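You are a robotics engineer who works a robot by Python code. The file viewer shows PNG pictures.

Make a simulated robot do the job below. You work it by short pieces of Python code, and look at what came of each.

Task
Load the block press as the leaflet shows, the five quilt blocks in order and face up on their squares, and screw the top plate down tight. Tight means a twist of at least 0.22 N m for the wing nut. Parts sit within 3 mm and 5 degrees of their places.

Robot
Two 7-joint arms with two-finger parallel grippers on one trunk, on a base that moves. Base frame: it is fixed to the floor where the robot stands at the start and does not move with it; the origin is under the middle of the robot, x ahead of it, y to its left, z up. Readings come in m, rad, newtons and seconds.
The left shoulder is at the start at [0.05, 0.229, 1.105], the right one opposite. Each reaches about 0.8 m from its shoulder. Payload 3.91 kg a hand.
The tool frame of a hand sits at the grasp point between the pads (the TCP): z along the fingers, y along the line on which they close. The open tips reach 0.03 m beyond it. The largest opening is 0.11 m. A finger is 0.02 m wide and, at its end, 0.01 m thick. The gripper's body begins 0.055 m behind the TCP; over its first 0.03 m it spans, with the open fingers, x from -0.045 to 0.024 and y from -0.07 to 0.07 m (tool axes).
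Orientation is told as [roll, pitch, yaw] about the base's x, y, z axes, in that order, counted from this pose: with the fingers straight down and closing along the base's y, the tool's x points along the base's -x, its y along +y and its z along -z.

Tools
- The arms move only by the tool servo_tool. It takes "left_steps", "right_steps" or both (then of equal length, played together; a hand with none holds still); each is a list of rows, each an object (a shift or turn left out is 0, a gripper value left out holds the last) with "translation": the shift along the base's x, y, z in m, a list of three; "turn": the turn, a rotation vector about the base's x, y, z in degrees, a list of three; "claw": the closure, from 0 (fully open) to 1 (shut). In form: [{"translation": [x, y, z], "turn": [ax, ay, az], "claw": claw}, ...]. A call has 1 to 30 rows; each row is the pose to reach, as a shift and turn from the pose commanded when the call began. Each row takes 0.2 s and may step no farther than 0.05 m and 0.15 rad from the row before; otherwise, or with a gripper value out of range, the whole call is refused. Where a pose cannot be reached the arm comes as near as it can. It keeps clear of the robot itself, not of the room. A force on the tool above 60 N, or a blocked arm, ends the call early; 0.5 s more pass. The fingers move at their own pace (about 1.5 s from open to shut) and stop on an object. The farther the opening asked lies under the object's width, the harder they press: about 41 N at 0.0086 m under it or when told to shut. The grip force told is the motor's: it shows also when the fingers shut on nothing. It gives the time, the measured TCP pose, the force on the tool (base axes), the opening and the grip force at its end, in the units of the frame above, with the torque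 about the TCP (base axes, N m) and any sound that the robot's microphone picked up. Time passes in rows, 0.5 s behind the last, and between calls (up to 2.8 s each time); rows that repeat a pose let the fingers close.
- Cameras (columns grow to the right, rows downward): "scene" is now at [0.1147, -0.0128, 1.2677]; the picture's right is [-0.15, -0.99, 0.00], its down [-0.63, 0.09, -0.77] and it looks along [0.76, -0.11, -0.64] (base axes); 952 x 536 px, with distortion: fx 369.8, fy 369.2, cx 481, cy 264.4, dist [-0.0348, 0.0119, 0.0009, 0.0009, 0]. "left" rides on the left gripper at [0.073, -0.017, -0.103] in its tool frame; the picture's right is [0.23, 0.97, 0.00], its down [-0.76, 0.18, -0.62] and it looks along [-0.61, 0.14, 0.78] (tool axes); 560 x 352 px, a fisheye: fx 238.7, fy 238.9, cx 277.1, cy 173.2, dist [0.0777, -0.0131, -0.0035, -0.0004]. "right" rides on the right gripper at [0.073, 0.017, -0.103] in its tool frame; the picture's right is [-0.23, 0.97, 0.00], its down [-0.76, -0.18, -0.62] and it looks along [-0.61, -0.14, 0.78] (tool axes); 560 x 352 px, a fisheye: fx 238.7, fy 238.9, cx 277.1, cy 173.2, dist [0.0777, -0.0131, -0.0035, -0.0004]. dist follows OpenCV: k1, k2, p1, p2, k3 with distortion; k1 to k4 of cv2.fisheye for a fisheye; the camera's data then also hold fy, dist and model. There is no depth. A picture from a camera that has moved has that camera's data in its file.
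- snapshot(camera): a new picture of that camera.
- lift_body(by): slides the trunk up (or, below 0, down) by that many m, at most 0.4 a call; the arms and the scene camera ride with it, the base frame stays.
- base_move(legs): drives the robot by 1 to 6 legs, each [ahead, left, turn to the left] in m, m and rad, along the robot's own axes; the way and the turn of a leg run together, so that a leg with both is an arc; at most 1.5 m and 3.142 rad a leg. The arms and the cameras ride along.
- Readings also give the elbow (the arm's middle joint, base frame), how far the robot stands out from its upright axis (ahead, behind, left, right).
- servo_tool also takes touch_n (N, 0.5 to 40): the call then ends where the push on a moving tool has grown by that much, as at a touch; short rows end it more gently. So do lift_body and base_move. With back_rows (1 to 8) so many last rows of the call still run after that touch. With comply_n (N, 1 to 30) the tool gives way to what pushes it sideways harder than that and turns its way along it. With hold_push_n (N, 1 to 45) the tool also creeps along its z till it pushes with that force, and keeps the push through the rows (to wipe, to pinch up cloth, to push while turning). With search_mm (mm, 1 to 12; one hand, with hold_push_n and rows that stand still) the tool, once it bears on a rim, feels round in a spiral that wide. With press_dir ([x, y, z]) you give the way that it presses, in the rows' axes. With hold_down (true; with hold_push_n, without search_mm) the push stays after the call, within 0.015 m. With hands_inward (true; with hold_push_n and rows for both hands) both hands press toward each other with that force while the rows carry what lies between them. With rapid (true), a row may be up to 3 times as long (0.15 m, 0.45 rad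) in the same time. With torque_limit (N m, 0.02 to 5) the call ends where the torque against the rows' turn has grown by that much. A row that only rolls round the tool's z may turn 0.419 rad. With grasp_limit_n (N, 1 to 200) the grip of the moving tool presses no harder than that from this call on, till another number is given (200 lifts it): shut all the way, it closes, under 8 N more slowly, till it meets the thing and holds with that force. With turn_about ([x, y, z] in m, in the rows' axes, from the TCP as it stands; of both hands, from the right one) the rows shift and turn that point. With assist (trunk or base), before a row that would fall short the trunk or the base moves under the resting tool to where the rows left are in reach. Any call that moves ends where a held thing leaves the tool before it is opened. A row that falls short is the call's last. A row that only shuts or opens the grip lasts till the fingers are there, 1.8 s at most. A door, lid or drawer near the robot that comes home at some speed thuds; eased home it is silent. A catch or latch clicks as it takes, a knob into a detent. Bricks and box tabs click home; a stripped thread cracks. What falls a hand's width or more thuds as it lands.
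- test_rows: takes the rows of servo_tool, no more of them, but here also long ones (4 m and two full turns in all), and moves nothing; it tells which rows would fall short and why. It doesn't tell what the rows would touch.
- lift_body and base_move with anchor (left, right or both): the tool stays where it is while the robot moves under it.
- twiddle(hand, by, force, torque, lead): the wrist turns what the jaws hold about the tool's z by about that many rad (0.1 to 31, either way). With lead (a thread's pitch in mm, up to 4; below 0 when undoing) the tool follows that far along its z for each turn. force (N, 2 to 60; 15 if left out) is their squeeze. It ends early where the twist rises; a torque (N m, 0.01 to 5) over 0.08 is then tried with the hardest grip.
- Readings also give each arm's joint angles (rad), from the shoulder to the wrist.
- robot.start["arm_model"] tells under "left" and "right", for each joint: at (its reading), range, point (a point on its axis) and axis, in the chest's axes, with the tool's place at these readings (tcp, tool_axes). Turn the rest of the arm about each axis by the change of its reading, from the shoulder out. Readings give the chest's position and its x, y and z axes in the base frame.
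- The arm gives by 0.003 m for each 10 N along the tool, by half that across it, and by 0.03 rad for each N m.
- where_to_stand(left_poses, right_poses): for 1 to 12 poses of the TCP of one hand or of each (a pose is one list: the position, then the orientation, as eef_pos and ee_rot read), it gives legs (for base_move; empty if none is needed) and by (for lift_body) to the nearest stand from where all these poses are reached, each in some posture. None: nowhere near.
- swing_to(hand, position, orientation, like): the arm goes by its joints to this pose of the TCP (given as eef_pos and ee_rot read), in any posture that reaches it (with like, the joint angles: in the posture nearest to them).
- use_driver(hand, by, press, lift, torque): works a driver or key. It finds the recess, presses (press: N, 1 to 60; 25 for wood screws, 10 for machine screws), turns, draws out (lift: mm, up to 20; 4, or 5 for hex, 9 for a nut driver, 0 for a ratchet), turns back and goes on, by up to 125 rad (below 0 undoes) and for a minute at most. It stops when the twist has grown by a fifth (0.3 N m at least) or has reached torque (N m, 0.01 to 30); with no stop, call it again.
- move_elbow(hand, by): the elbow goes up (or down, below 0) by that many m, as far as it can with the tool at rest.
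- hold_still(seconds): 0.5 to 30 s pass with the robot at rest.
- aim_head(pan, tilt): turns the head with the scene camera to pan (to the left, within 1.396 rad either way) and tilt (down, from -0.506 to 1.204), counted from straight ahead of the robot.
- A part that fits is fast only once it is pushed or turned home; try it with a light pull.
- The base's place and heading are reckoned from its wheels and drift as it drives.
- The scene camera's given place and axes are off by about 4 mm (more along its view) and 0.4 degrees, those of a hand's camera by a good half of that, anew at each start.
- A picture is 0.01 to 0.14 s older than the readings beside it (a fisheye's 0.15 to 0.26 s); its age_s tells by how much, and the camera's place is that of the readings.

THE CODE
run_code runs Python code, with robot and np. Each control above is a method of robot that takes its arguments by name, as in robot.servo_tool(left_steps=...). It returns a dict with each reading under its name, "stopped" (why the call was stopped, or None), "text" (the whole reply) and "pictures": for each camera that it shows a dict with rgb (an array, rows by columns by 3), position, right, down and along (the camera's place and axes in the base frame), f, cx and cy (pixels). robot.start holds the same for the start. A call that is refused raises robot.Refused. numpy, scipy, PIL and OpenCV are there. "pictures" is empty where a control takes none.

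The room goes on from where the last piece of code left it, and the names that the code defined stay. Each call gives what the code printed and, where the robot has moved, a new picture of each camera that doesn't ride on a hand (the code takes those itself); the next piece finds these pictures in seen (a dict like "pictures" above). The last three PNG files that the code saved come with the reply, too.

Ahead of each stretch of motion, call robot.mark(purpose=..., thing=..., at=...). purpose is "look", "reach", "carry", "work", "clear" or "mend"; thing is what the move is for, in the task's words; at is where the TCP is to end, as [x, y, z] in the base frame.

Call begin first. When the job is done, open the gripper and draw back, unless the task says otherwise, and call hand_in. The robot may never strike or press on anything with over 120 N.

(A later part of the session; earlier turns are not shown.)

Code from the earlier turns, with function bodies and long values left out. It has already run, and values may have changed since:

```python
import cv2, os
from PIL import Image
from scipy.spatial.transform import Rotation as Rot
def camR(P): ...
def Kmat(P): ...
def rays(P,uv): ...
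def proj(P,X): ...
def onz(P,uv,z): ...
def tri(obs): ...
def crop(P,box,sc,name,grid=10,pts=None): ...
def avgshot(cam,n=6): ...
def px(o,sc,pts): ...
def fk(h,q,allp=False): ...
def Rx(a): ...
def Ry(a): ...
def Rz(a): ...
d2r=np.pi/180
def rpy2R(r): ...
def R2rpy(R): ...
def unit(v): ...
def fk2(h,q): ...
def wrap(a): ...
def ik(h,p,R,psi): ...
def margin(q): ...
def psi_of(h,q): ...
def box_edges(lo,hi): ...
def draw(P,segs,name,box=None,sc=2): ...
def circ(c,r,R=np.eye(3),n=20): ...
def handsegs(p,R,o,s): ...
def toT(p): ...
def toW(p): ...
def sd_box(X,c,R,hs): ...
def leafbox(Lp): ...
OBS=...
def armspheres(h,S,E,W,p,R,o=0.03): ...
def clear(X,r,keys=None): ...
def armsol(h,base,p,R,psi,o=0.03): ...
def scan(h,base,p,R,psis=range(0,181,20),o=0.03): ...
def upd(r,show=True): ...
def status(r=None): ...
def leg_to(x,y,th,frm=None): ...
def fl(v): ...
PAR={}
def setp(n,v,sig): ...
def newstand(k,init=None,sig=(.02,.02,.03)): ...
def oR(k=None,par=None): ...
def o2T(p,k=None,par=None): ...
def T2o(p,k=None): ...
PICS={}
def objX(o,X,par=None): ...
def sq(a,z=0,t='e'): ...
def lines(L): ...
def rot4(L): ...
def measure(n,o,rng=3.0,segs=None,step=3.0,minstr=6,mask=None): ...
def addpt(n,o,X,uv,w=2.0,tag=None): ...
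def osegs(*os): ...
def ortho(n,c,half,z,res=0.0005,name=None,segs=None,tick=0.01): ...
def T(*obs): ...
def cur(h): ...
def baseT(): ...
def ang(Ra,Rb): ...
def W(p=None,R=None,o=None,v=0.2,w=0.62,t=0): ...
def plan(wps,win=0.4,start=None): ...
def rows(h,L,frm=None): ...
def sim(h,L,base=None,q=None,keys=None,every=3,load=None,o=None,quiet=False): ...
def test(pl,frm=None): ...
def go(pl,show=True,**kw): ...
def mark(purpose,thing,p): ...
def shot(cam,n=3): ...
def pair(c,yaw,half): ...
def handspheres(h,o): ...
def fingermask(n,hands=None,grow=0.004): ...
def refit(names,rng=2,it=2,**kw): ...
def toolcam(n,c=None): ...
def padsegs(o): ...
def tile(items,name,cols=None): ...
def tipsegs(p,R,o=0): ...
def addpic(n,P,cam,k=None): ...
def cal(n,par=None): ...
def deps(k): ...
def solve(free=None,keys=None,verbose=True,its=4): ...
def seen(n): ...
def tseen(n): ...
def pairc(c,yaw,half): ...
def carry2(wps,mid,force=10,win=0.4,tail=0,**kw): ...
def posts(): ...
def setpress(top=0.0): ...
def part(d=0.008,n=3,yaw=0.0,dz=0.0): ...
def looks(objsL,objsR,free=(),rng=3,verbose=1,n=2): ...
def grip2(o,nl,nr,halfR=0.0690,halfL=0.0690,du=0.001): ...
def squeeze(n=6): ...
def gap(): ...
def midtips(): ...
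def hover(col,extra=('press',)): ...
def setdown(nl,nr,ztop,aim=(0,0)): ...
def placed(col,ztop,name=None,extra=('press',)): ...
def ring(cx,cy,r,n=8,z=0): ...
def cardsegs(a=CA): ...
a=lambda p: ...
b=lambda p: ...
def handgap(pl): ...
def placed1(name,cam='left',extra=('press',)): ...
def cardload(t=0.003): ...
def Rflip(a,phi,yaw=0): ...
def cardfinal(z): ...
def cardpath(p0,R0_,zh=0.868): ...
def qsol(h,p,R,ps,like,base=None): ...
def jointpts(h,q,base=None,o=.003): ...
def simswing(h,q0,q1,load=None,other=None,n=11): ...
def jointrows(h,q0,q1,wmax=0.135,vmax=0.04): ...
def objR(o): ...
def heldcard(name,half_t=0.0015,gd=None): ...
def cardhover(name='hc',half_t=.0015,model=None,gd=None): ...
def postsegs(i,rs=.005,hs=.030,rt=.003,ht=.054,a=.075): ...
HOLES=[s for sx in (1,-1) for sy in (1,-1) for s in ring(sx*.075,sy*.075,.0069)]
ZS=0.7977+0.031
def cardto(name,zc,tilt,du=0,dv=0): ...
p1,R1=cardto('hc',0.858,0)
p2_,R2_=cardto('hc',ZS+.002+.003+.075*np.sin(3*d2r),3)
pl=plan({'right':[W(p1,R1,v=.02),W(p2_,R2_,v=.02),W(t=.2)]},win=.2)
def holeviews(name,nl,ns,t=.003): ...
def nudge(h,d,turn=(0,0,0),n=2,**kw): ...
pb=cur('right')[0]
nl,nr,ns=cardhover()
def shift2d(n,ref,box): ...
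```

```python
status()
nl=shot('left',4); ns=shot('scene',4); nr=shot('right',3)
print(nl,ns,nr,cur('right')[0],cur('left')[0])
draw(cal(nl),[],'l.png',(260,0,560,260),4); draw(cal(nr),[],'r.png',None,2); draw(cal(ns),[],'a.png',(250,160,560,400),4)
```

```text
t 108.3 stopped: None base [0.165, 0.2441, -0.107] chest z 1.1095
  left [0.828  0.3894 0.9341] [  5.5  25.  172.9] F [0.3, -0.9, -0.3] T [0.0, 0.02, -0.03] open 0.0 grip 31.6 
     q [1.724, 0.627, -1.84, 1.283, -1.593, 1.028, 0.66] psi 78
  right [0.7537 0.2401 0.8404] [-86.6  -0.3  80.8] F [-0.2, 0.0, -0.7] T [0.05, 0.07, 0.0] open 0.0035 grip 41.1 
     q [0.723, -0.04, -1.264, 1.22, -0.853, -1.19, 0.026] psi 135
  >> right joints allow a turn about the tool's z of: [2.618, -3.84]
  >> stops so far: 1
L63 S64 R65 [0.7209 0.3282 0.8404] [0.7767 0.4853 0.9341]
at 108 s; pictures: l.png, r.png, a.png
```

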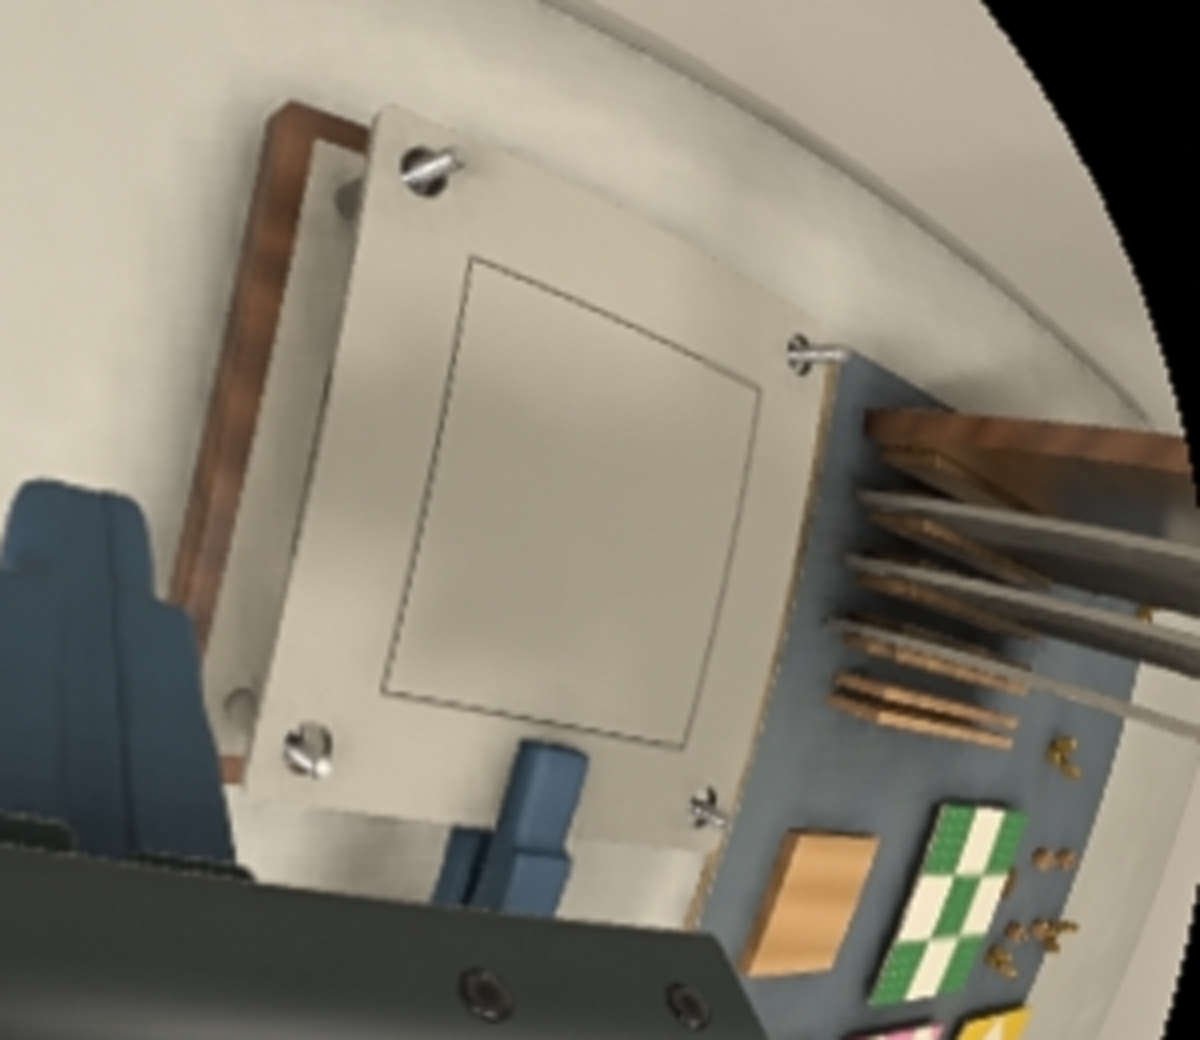

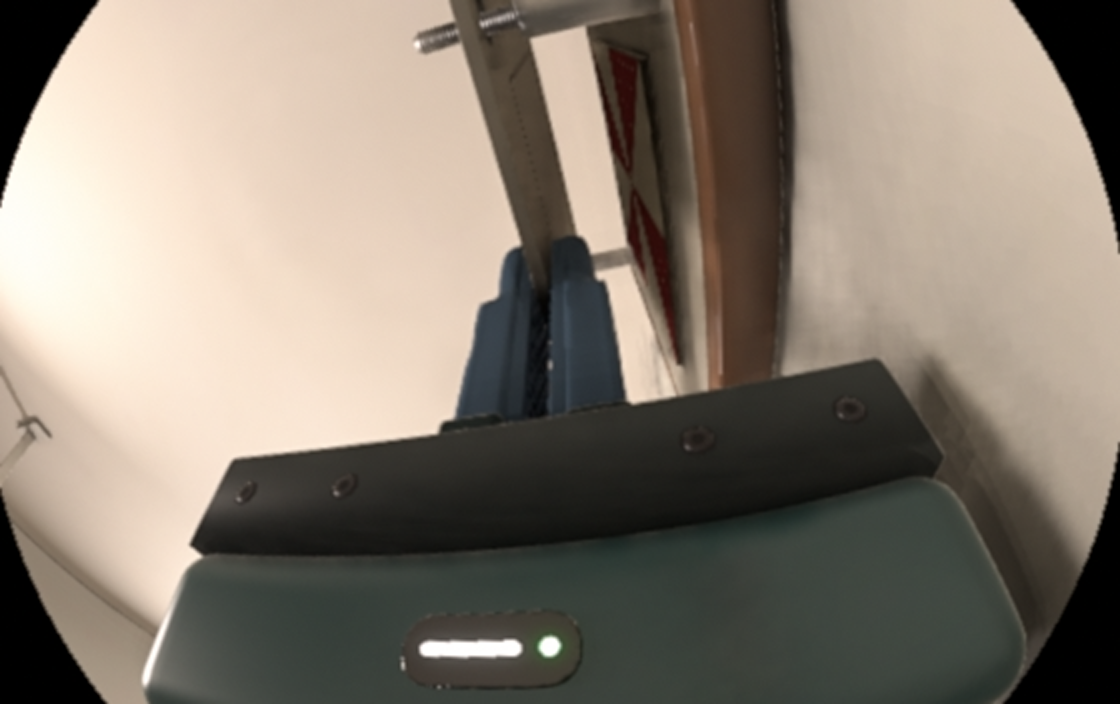

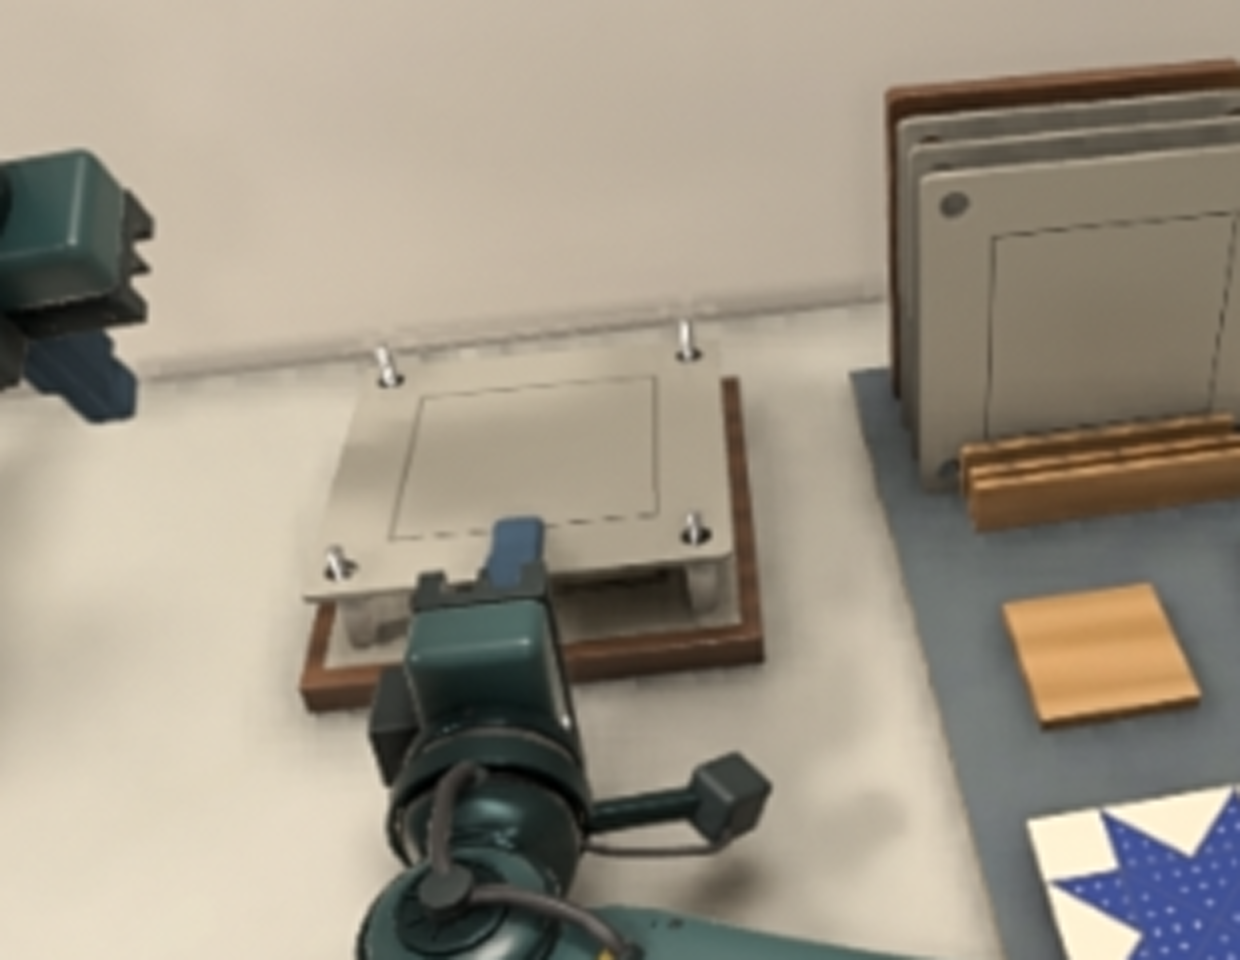

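```python
def raw(n,c,hw,sc):
    im=np.clip(PICS[n]['rgb'],0,255).astype(np.uint8); c=np.round(c).astype(int)
    x=cv2.resize(np.ascontiguousarray(im[c[1]-hw:c[1]+hw,c[0]-hw:c[0]+hw]),None,fx=sc,fy=sc,interpolation=cv2.INTER_CUBIC); 
    cv2.putText(x,'%d,%d x%d'%(c[0]-hw,c[1]-hw,sc),(3,14),0,.45,(255,0,0),1); return x
def holezoom(nl,ns,z=.04,name='a.png'):
    A=[raw(nl,proj(cal(nl),posts()[i]+[0,0,z])[0],15,12) for i in (1,2,3,0)]
    B=[raw(ns,proj(cal(ns),posts()[i]+[0,0,z])[0],10,18) for i in (1,2,3,0)]
    Image.fromarray(np.vstack([np.hstack(A),np.hstack(B)])).save(name)
holezoom(nl,ns)
crop(PICS[nr],(180,0,400,200),5,'r.png')
```

```text
at 108 s; pictures: a.png, r.png
```

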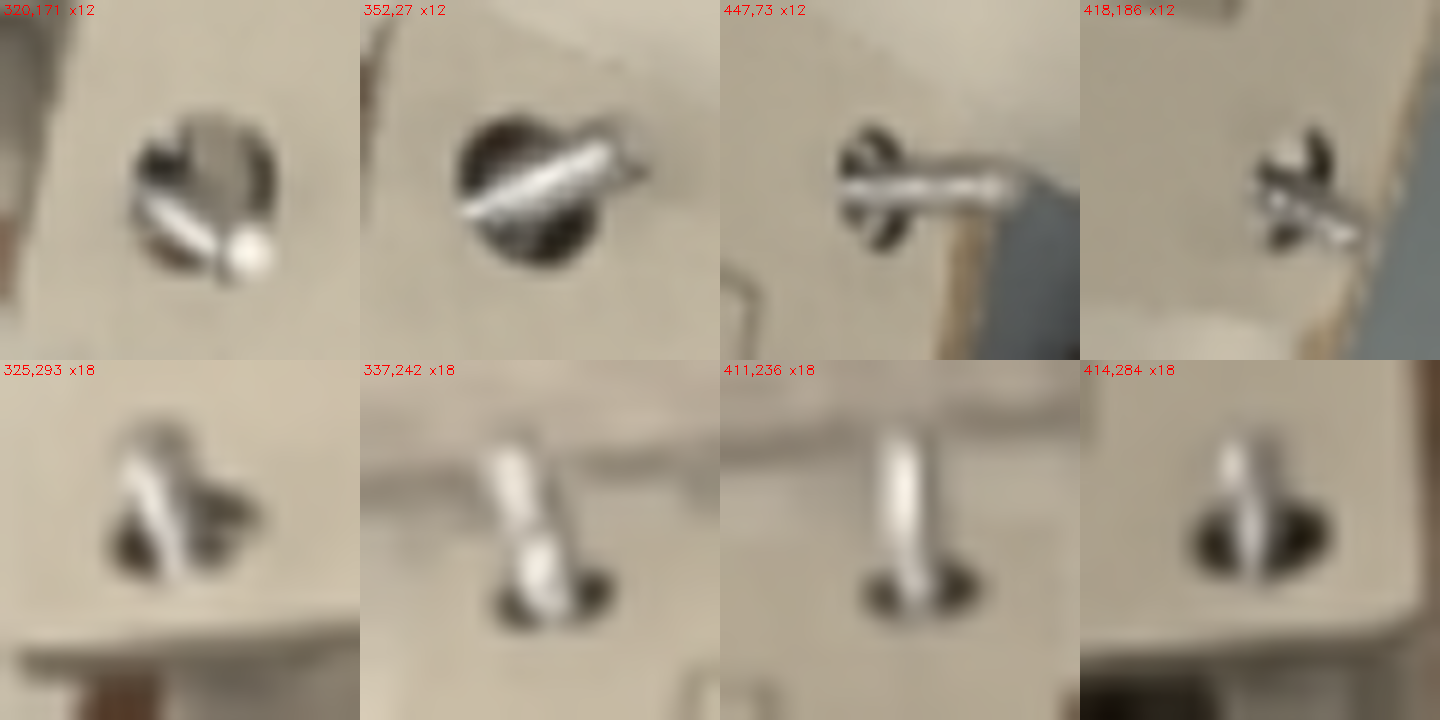

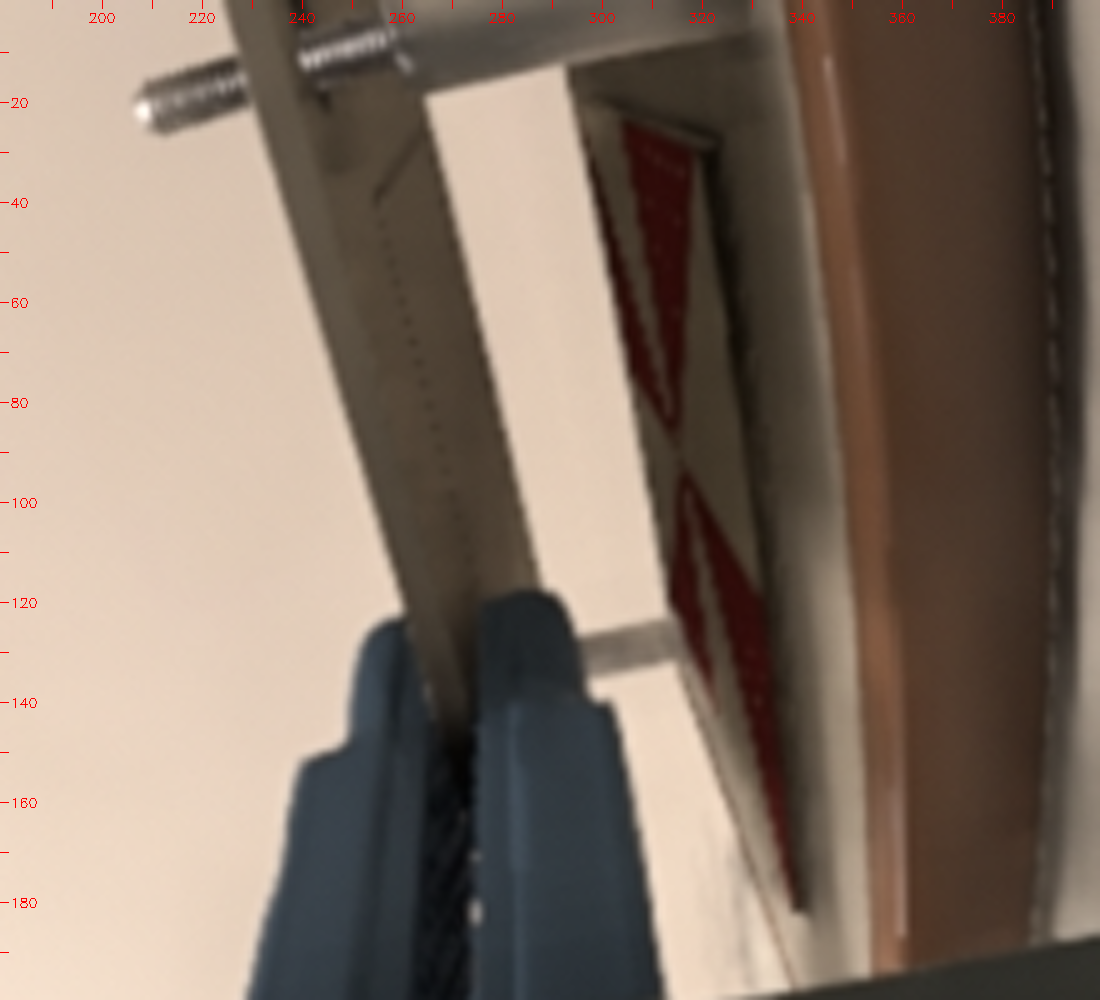

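```python
p,R=cur('right'); PP=PAR['press']; ev=Rz(PP[3])@[0,1,0]; eu=Rz(PP[3])@[1,0,0]
def pitched(R,deg): return Rot.from_rotvec(ev*deg*d2r).as_matrix()@R
L=[]
for dz,dt in ((-.0012,0),(-.0024,0),(-.0036,.2),(-.0048,.6),(-.006,1.1),(-.0072,1.6),(-.0084,2.1),(-.0094,2.5)):
    L.append((p+[0,0,dz]+eu*(-.0002+.0001*dt),pitched(R,dt),None))
mark('carry','card',L[-1][0])
r=go({'right':L},touch_n=2.5)
print(cur('right')[0])
nl=shot('left',3); ns=shot('scene',3); nr=shot('right',3)
holezoom(nl,ns,.03); draw(cal(nl),[],'l.png',(260,0,560,260),3); draw(cal(nr),[],'r.png',None,2)
```

```text
t 110.8 stopped: stopped in row 8 (right hand): the force on the tool changed by as much as was asked; the commanded pose now lies on the row's line, as far along as the tool got base [0.165, 0.2441, -0.107] chest z 1.1096
  left [0.828  0.3893 0.9342] [  5.5  25.  172.9] F [-1.2, 0.4, 0.5] T [0.01, 0.02, 0.01] open 0.0 grip 31.6 
     q [1.724, 0.627, -1.84, 1.283, -1.593, 1.028, 0.66] psi 78
  right [0.7529 0.2404 0.8334] [-84.4  -0.2  80.9] F [1.1, 0.5, -0.1] T [0.02, 0.11, 0.01] open 0.0035 grip 40.8 
     q [0.716, -0.044, -1.251, 1.216, -0.82, -1.18, 0.003] psi 135
  >> right joints allow a turn about the tool's z of: [2.443, -3.84]
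  >> stops so far: 1
  >> stopped in row 8 (right hand): the force on the tool changed by as much as was asked; the commanded pose now lies on the row's line, as far along as the tool got
[0.72   0.3284 0.8334]
at 111 s; pictures: scene, a.png, l.png, r.png
```

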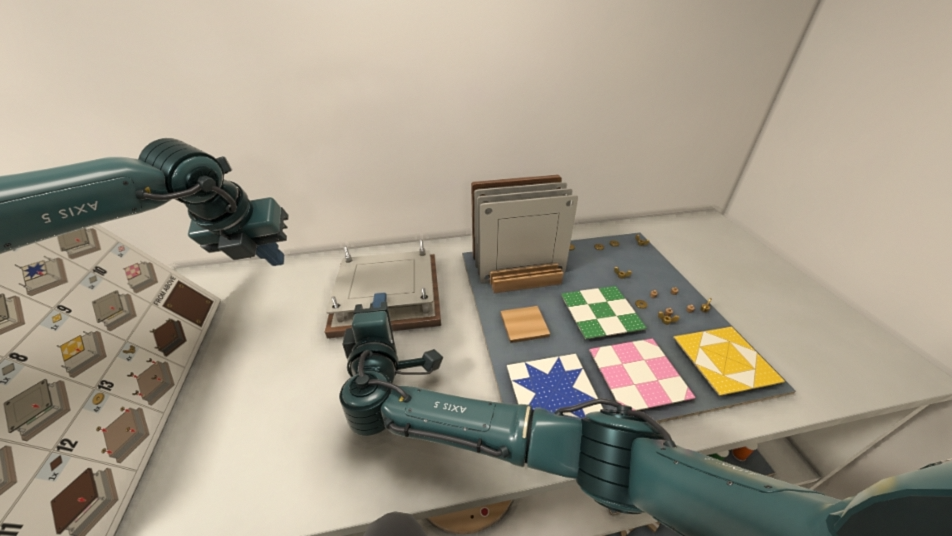

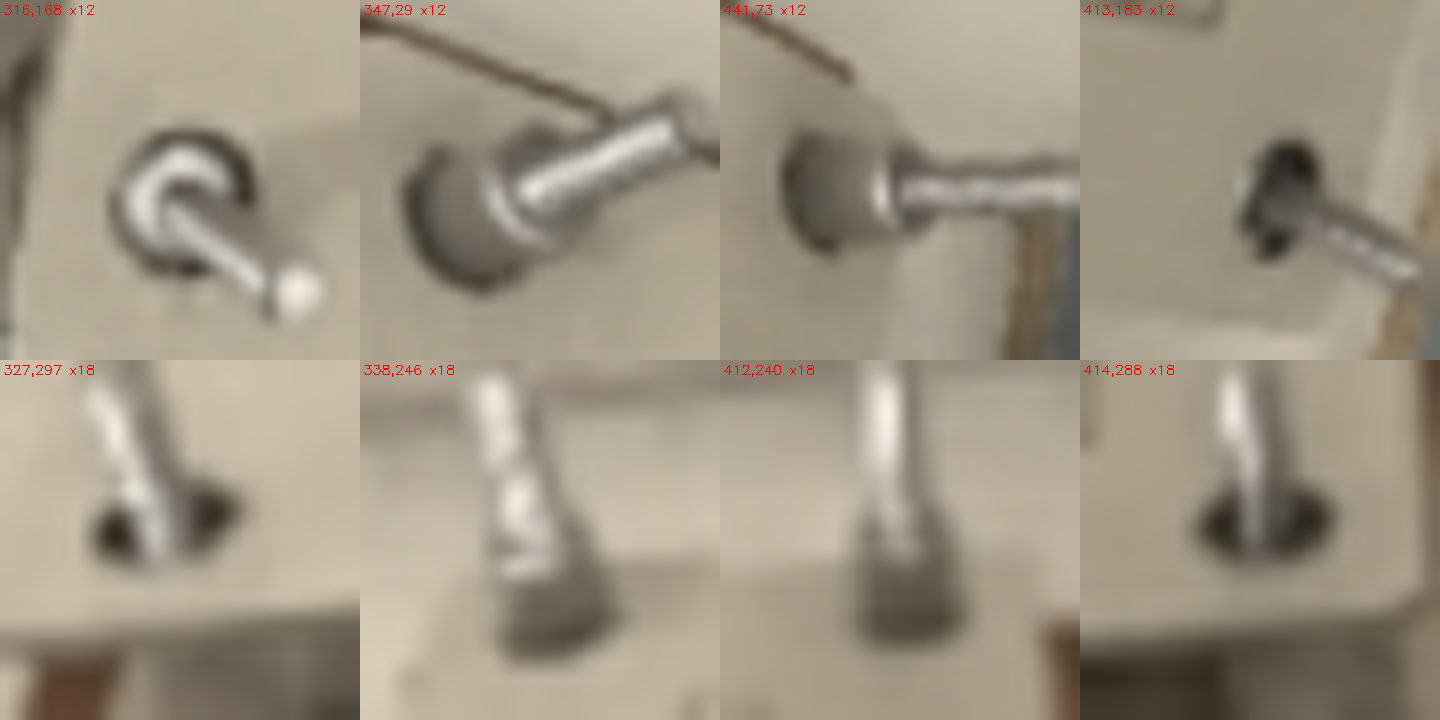

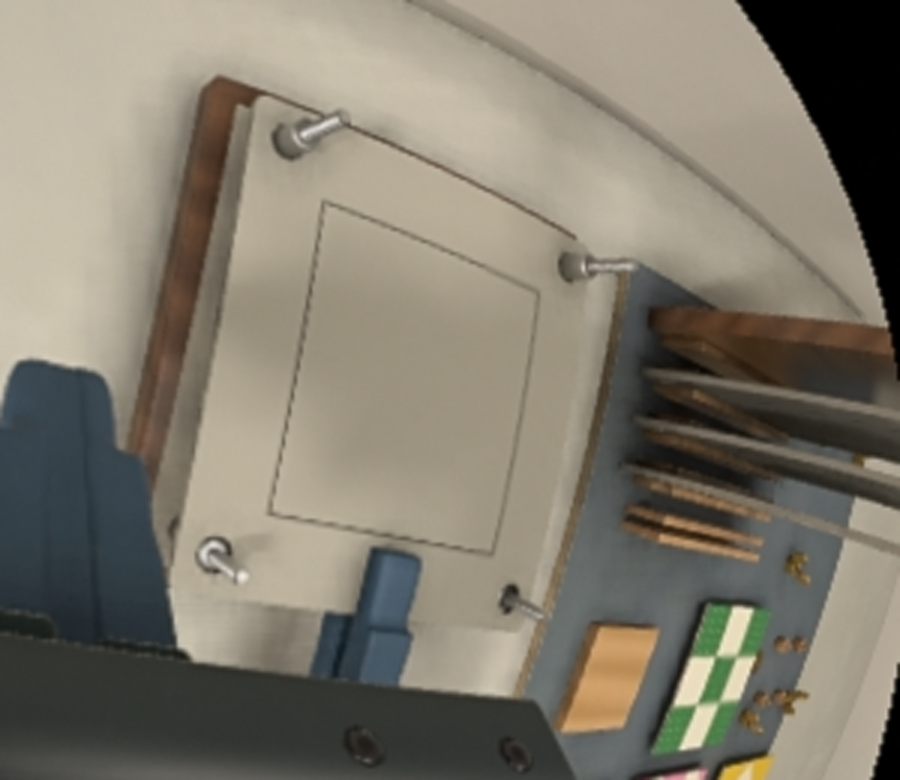

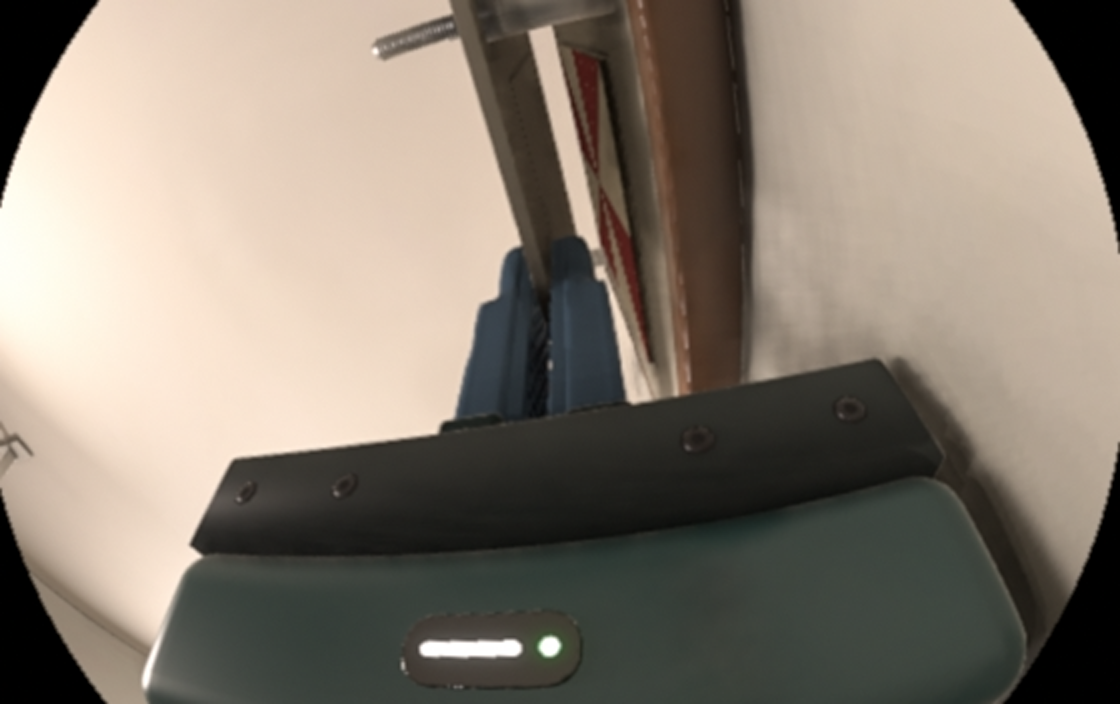

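```python
p,R=cur('right')
mark('carry','card',p)
L=[(p+[0,0,.0006],R,o) for o in (.005,.009,.014,.020,.027,.034)]
r=go({'right':L})
nl=shot('left',3); ns=shot('scene',3); nr=shot('right',3)
holezoom(nl,ns,.02); draw(cal(nl),[],'l.png',(260,0,560,260),3); draw(cal(nr),[],'r.png',None,2)
```

```text
t 113.0 stopped: None base [0.165, 0.2441, -0.107] chest z 1.1096
  left [0.8279 0.3893 0.9343] [  5.5  25.  172.9] F [1.0, 0.7, 0.3] T [0.01, -0.01, 0.01] open 0.0 grip 31.9 
     q [1.724, 0.627, -1.84, 1.283, -1.593, 1.028, 0.66] psi 78
  right [0.7531 0.2406 0.8333] [-84.5  -0.1  80.9] F [-0.2, -0.4, -0.1] T [0.01, 0.02, -0.03] open 0.0336 grip 0.0 
     q [0.716, -0.044, -1.251, 1.213, -0.824, -1.178, 0.009] psi 135
  >> left_mean force: [0.03, -0.21, 0.09]
  >> right_mean force: [0.0, -0.11, -0.24]
  >> right joints allow a turn about the tool's z of: [2.443, -3.84]
  >> stops so far: 1
at 113 s; pictures: scene, a.png, l.png, r.png
```

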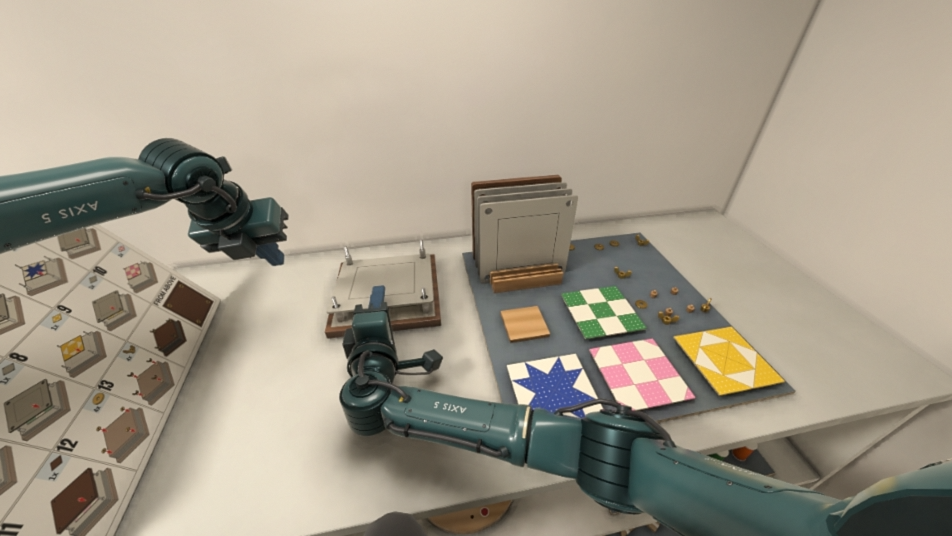

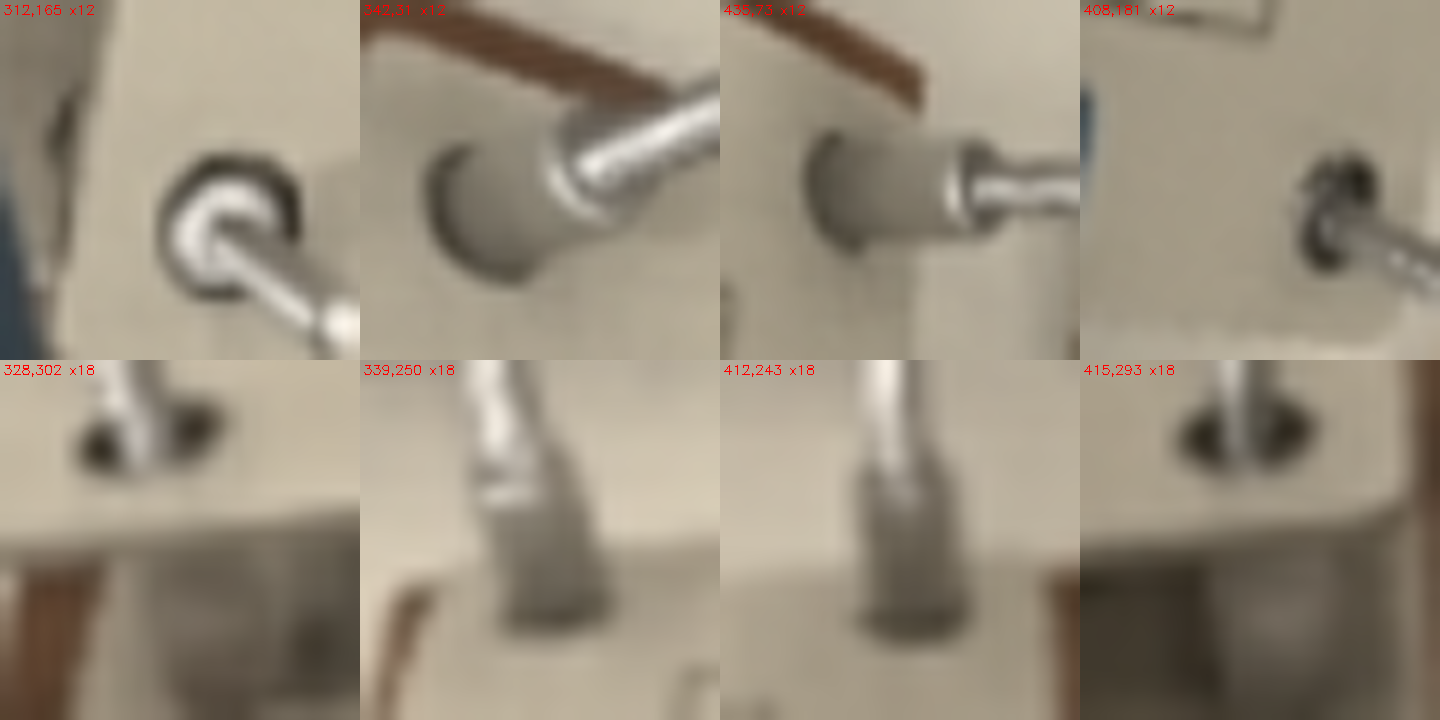

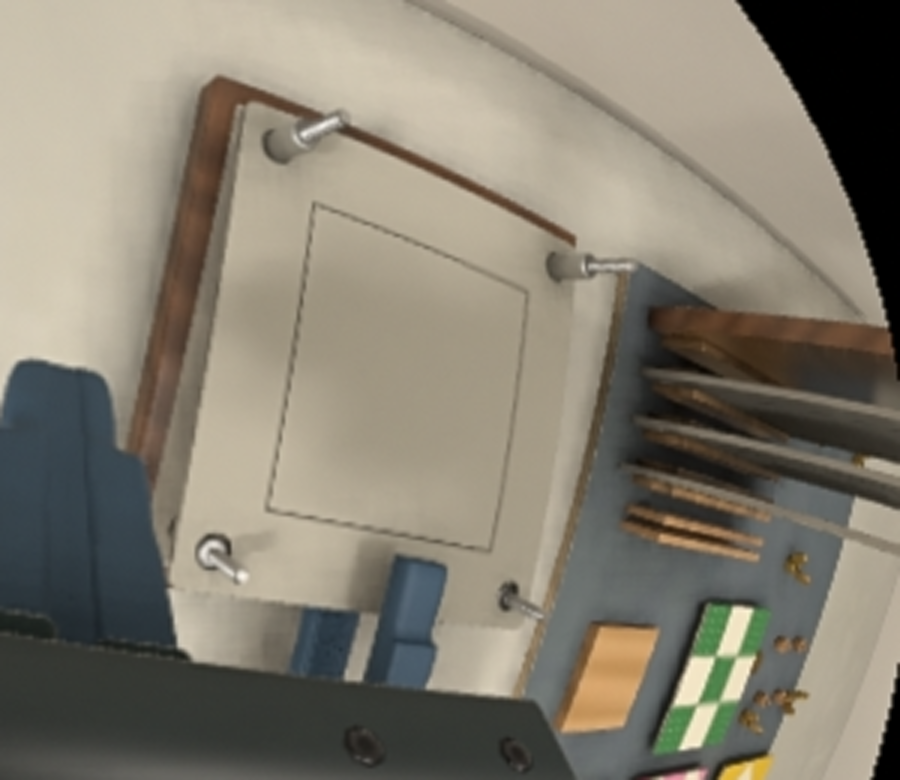

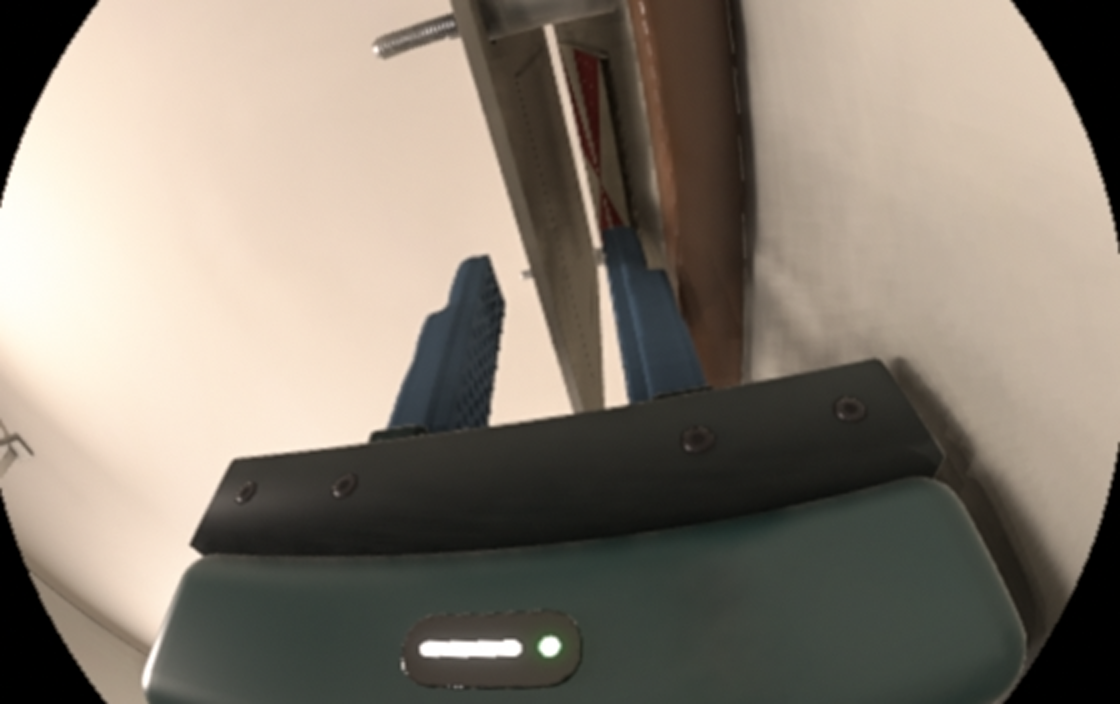

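```python
OBS['table']=(np.array([0.701,0.175,0.3925]),np.eye(3),np.array([0.283,0.718,0.3925]))
OBS['rack']=(np.array([0.851,0.048,0.876]),np.eye(3),np.array([0.047,0.089,0.089]))
def presspose(zlow,du=-.043):
    R=pair([0,0,0],0,0)['left'][1]; R=Rz(0)@R
    tip=np.r_[(PAR['press'][:3]+Rz(PAR['press'][3])@[du,0,0])[:2],zlow+.005]
    return tip-.03*R[:,2],R
p,R=cur('right'); pl_,Rl_=cur('left')
gB=pair(PAR['blue'][:3]+[.001,0,.02],PAR['blue'][3],.0705)
pP,RP=presspose(.836)
pl=plan({'right':[W(p-eu*.042+[0,0,.005],R,v=.07),W([0.62,0.25,0.895],Rflip(60,58),o=0),W(gB['right'][0]+[0.005,0.01,.025],gB['right'][1]),W(*gB['right'],v=.08)],
         'left':[W(),W([0.765,0.44,0.925]),W(pP+[0,0.005,.015],RP),W(pP,v=.08)]})
sim('right',pl['right']); sim('left',pl['left']); print(handgap(pl)); test(pl)
```

```text
0 [0.716 0.329 0.834] [ 0.71 -0.04 -1.26  1.23 -0.82 -1.19  0.  ] psi 135 d 0.521 dq 0.02
   3 [0.681 0.328 0.84 ] [ 0.68  0.01 -1.31  1.39 -0.8  -1.3  -0.03] psi 135 d 0.494 dq 0.07
   6 [0.65  0.291 0.866] [ 0.58  0.09 -1.13  1.72 -0.61 -1.41 -0.1 ] psi 144 d 0.428 dq 0.11
   9 [0.62  0.247 0.892] [ 0.47  0.12 -0.91  2.   -0.4  -1.56 -0.13] psi 153 d 0.363 dq 0.08
   12 [0.593 0.181 0.887] [ 0.32  0.13 -0.67  2.18 -0.29 -1.7  -0.07] psi 162 d 0.318 dq 0.09
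   15 [0.567 0.113 0.88 ] [ 0.2   0.08 -0.37  2.31 -0.14 -1.84 -0.05] psi 171 d 0.284 dq 0.11
   18 [0.54  0.045 0.873] [ 0.16  0.14 -0.06  2.36  0.15 -2.01  0.1 ] psi 171 d 0.269 dq 0.17
   21 [0.525 0.009 0.848] [ 0.07  0.44 -0.03  2.35  0.49 -1.87  0.41] psi 153 d 0.274 dq 0.04
   22 [0.525 0.008 0.845] [ 0.05  0.44 -0.02  2.34  0.49 -1.86  0.4 ] psi 153 d 0.274 dq 0.02
right 23 rows; margin -0.00 dmax 0.521 {'leaf': (0.243, 2), 'rack': (0.183, 11), 'wall': (0.24, 0), 'rwall': (0.433, 20), 'table': (-0.002, 0), 'press': (0.005, 0), 'post0': (0.056, 5), 'post1': (0.056, 0), 'post2': (0.148, 0), 'post3': (0.149, 0)}
   0 [0.777 0.485 0.934] [ 1.72  0.62 -1.84  1.29 -1.6   1.03  0.66] psi 78 d 0.512 dq 0.00
   3 [0.776 0.484 0.934] [ 1.72  0.62 -1.84  1.29 -1.6   1.03  0.67] psi 78 d 0.512 dq 0.00
   6 [0.771 0.463 0.93 ] [ 1.71  0.6  -1.83  1.32 -1.63  1.03  0.73] psi 78 d 0.507 dq 0.03
   9 [0.765 0.439 0.924] [ 1.7   0.56 -1.83  1.34 -1.67  1.03  0.81] psi 78 d 0.502 dq 0.03
   12 [0.763 0.408 0.913] [ 1.67  0.49 -1.82  1.34 -1.72  1.04  0.9 ] psi 78 d 0.504 dq 0.03
   15 [0.761 0.376 0.9  ] [ 1.65  0.42 -1.82  1.31 -1.76  1.04  0.98] psi 78 d 0.508 dq 0.03
   18 [0.759 0.345 0.888] [ 1.62  0.34 -1.82  1.27 -1.79  1.04  1.04] psi 78 d 0.514 dq 0.03
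   21 [0.759 0.328 0.87 ] [ 1.59  0.29 -1.83  1.24 -1.82  1.03  1.08] psi 78 d 0.520 dq 0.01
   22 [0.759 0.327 0.868] [ 1.58  0.28 -1.83  1.23 -1.82  1.02  1.08] psi 78 d 0.521 dq 0.00
left 23 rows; margin 0.68 dmax 0.521 {'leaf': (0.089, 3), 'rack': (0.151, 22), 'wall': (0.168, 0), 'rwall': (0.865, 22), 'table': (0.051, 22), 'press': (0.039, 22), 'post0': (0.059, 22), 'post1': (0.028, 14), 'post2': (0.108, 14), 'post3': (0.122, 22)}
[0.142, 0.144, 0.147, 0.152, 0.158, 0.163, 0.165, 0.167, 0.17, 0.178, 0.191, 0.202, 0.214, 0.225, 0.231, 0.24, 0.249, 0.259, 0.27, 0.281, 0.288, 0.291, 0.292]
test: every row is in reach
at 113 s; pictures: scene
```

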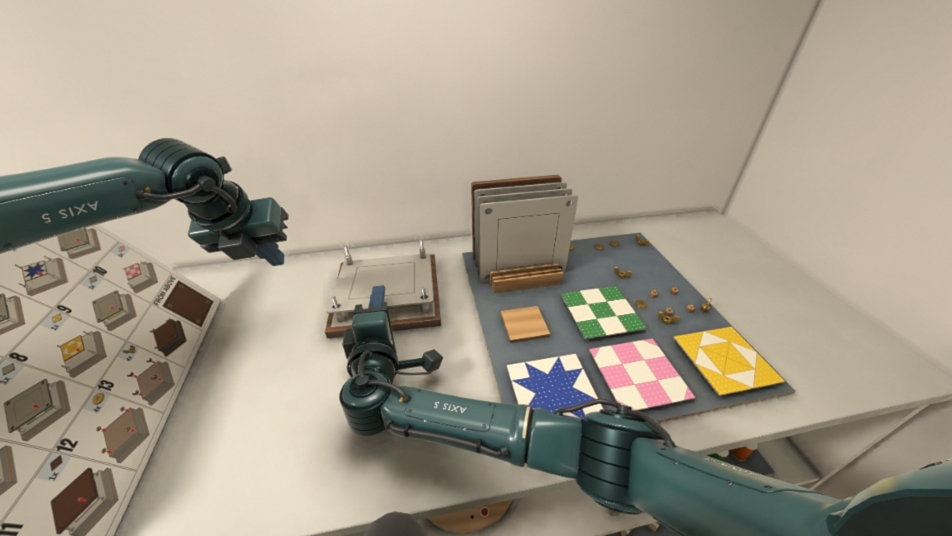

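```python
def scanB(h,p,R,base=None,fam=-1,psis=range(40,181,20)):
    base=base or baseT()
    for ps in psis:
        r=armsol(h,base,p,R,ps*d2r,.0)
        if r is None: print('  out'); return
        Q=[q for q in r[0] if q[5]*fam>0]; q=max(Q,key=margin); X,rr=r[1]; c=clear(X[-20:],rr[-20:],['table','rack'])
        print('  psi',ps,'d %.3f'%r[2],q.round(2),'m %.2f'%margin(q),'elbow',X[-8].round(2),{k:round(v,3) for k,v in c.items()})
print('blue'); scanB('right',*gB['right'])
print('press'); scanB('right',*pair(PAR['press'][:3]+[0,0,.01],PAR['press'][3],.067)['right'])
print('left blue'); scanB('left',*gB['left'],fam=1)
```

```text
blue
  psi 40 d 0.274 [-0.8   2.39  0.19  2.34  0.7  -0.57  1.92] m 0.17 elbow [ 0.37 -0.17  1.26] {'table': 0.181, 'rack': 0.313}
  psi 60 d 0.274 [-0.96  2.09  0.47  2.34  0.86 -0.8   1.55] m 0.17 elbow [ 0.34 -0.23  1.19] {'table': 0.181, 'rack': 0.313}
  psi 80 d 0.274 [ 1.59  1.28 -1.98  2.34  0.89 -1.05  1.29] m 0.17 elbow [ 0.3  -0.26  1.1 ] {'table': 0.181, 'rack': 0.313}
  psi 100 d 0.274 [ 0.56  1.22 -0.84  2.34  0.85 -1.3   1.07] m 0.17 elbow [ 0.27 -0.25  1.01] {'table': 0.179, 'rack': 0.313}
  psi 120 d 0.274 [ 0.18  0.95 -0.35  2.34  0.76 -1.54  0.84] m 0.17 elbow [ 0.24 -0.21  0.93] {'table': 0.147, 'rack': 0.313}
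  psi 140 d 0.274 [ 0.07  0.65 -0.13  2.34  0.62 -1.75  0.59] m 0.17 elbow [ 0.23 -0.15  0.86] {'table': 0.117, 'rack': 0.313}
  psi 160 d 0.274 [ 0.05  0.33  0.03  2.34  0.41 -1.91  0.29] m 0.10 elbow [ 0.23 -0.07  0.82] {'table': 0.098, 'rack': 0.313}
  psi 180 d 0.274 [ 0.08  0.01  0.17  2.34  0.16 -2.   -0.04] m 0.01 elbow [0.24 0.03 0.8 ] {'table': 0.086, 'rack': 0.313}
press
  psi 40 d 0.577 [ 1.7  -0.11 -2.44  0.8   2.02 -0.72  0.94] m 0.13 elbow [0.5  0.09 1.13] {'table': 0.171, 'rack': 0.092}
  psi 60 d 0.577 [ 1.6  -0.02 -2.12  0.8   1.66 -0.86  0.99] m 0.38 elbow [0.5  0.06 1.11] {'table': 0.171, 'rack': 0.092}
  psi 80 d 0.577 [ 1.47  0.03 -1.8   0.8   1.35 -1.    0.98] m 0.43 elbow [0.5  0.05 1.07] {'table': 0.171, 'rack': 0.092}
  psi 100 d 0.577 [ 1.34  0.04 -1.47  0.8   1.05 -1.12  0.92] m 0.44 elbow [0.49 0.05 1.04] {'table': 0.171, 'rack': 0.092}
  psi 120 d 0.577 [ 1.21  0.   -1.15  0.8   0.77 -1.23  0.83] m 0.40 elbow [0.48 0.06 1.01] {'table': 0.162, 'rack': 0.092}
  psi 140 d 0.577 [ 1.1  -0.07 -0.83  0.8   0.48 -1.31  0.71] m 0.33 elbow [0.47 0.07 0.98] {'table': 0.136, 'rack': 0.092}
  psi 160 d 0.577 [ 1.01 -0.18 -0.52  0.8   0.19 -1.36  0.58] m 0.22 elbow [0.46 0.1  0.96] {'table': 0.119, 'rack': 0.092}
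  psi 180 d 0.577 [ 0.96 -0.3  -0.2   0.8  -0.1  -1.37  0.43] m 0.10 elbow [0.44 0.13 0.96] {'table': 0.113, 'rack': 0.092}
left blue
  psi 40 d 0.425 [ 2.02 -0.31 -2.23  1.73 -1.73  0.84  2.14] m 0.09 elbow [0.45 0.38 1.23] {'table': 0.181, 'rack': 0.315}
  psi 60 d 0.425 [ 1.8  -0.17 -2.05  1.73 -1.91  1.1   2.06] m 0.23 elbow [0.48 0.43 1.17] {'table': 0.181, 'rack': 0.315}
  psi 80 d 0.425 [ 1.55 -0.07 -1.85  1.73 -2.09  1.35  1.94] m 0.33 elbow [0.49 0.45 1.1 ] {'table': 0.181, 'rack': 0.314}
  psi 100 d 0.425 [ 1.29 -0.03 -1.63  1.73 -2.3   1.57  1.78] m 0.37 elbow [0.48 0.47 1.02] {'table': 0.179, 'rack': 0.314}
  psi 120 d 0.425 [ 1.03 -0.04 -1.41  1.73 -2.54  1.74  1.58] m 0.26 elbow [0.45 0.46 0.95] {'table': 0.109, 'rack': 0.315}
  psi 140 d 0.425 [ 0.78 -0.11 -1.2   1.73 -2.82  1.87  1.33] m 0.05 elbow [0.41 0.44 0.9 ] {'table': 0.053, 'rack': 0.315}
  psi 160 d 0.425 [ 0.54 -0.23 -1.01  1.73 -3.13  1.91  1.05] m -0.26 elbow [0.35 0.41 0.86] {'table': 0.042, 'rack': 0.315}
  psi 180 d 0.425 [ 0.33 -0.39 -0.84  1.73  2.84  1.87  0.77] m 0.01 elbow [0.29 0.36 0.85] {'table': 0.079, 'rack': 0.315}
at 113 s; pictures: none, as the robot has not moved
```

```python
mark('clear','card',gB['right'][0])
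go(pl)
nl=shot('left',3); ns=shot('scene',3)
draw(cal(nl),osegs('press'),'l.png',None,2); draw(cal(ns),[],'a.png',(250,160,560,400),4)
```

```text
t 117.9 stopped: None base [0.165, 0.2441, -0.107] chest z 1.1095
  left [0.7921 0.2336 0.8697] [  5.3  24.9 175.4] F [0.2, -0.4, 0.5] T [-0.01, 0.01, 0.0] open 0.0 grip 31.9 
     q [1.616, 0.272, -1.88, 1.229, -1.777, 0.998, 1.084] psi 74
  right [ 0.5204 -0.0564  0.8456] [  5.2 -24.9  -9.1] F [0.4, -0.4, 0.6] T [0.0, 0.0, 0.03] open 0.0 grip 31.9 
     q [0.061, 0.408, -0.012, 2.34, 0.466, -1.885, 0.372] psi 155
  >> left joints allow a turn about the tool's z of: [4.014, -1.92]
  >> right joints allow a turn about the tool's z of: [2.967, -4.014]
  >> stops so far: 1
at 118 s; pictures: scene, l.png, a.png
```

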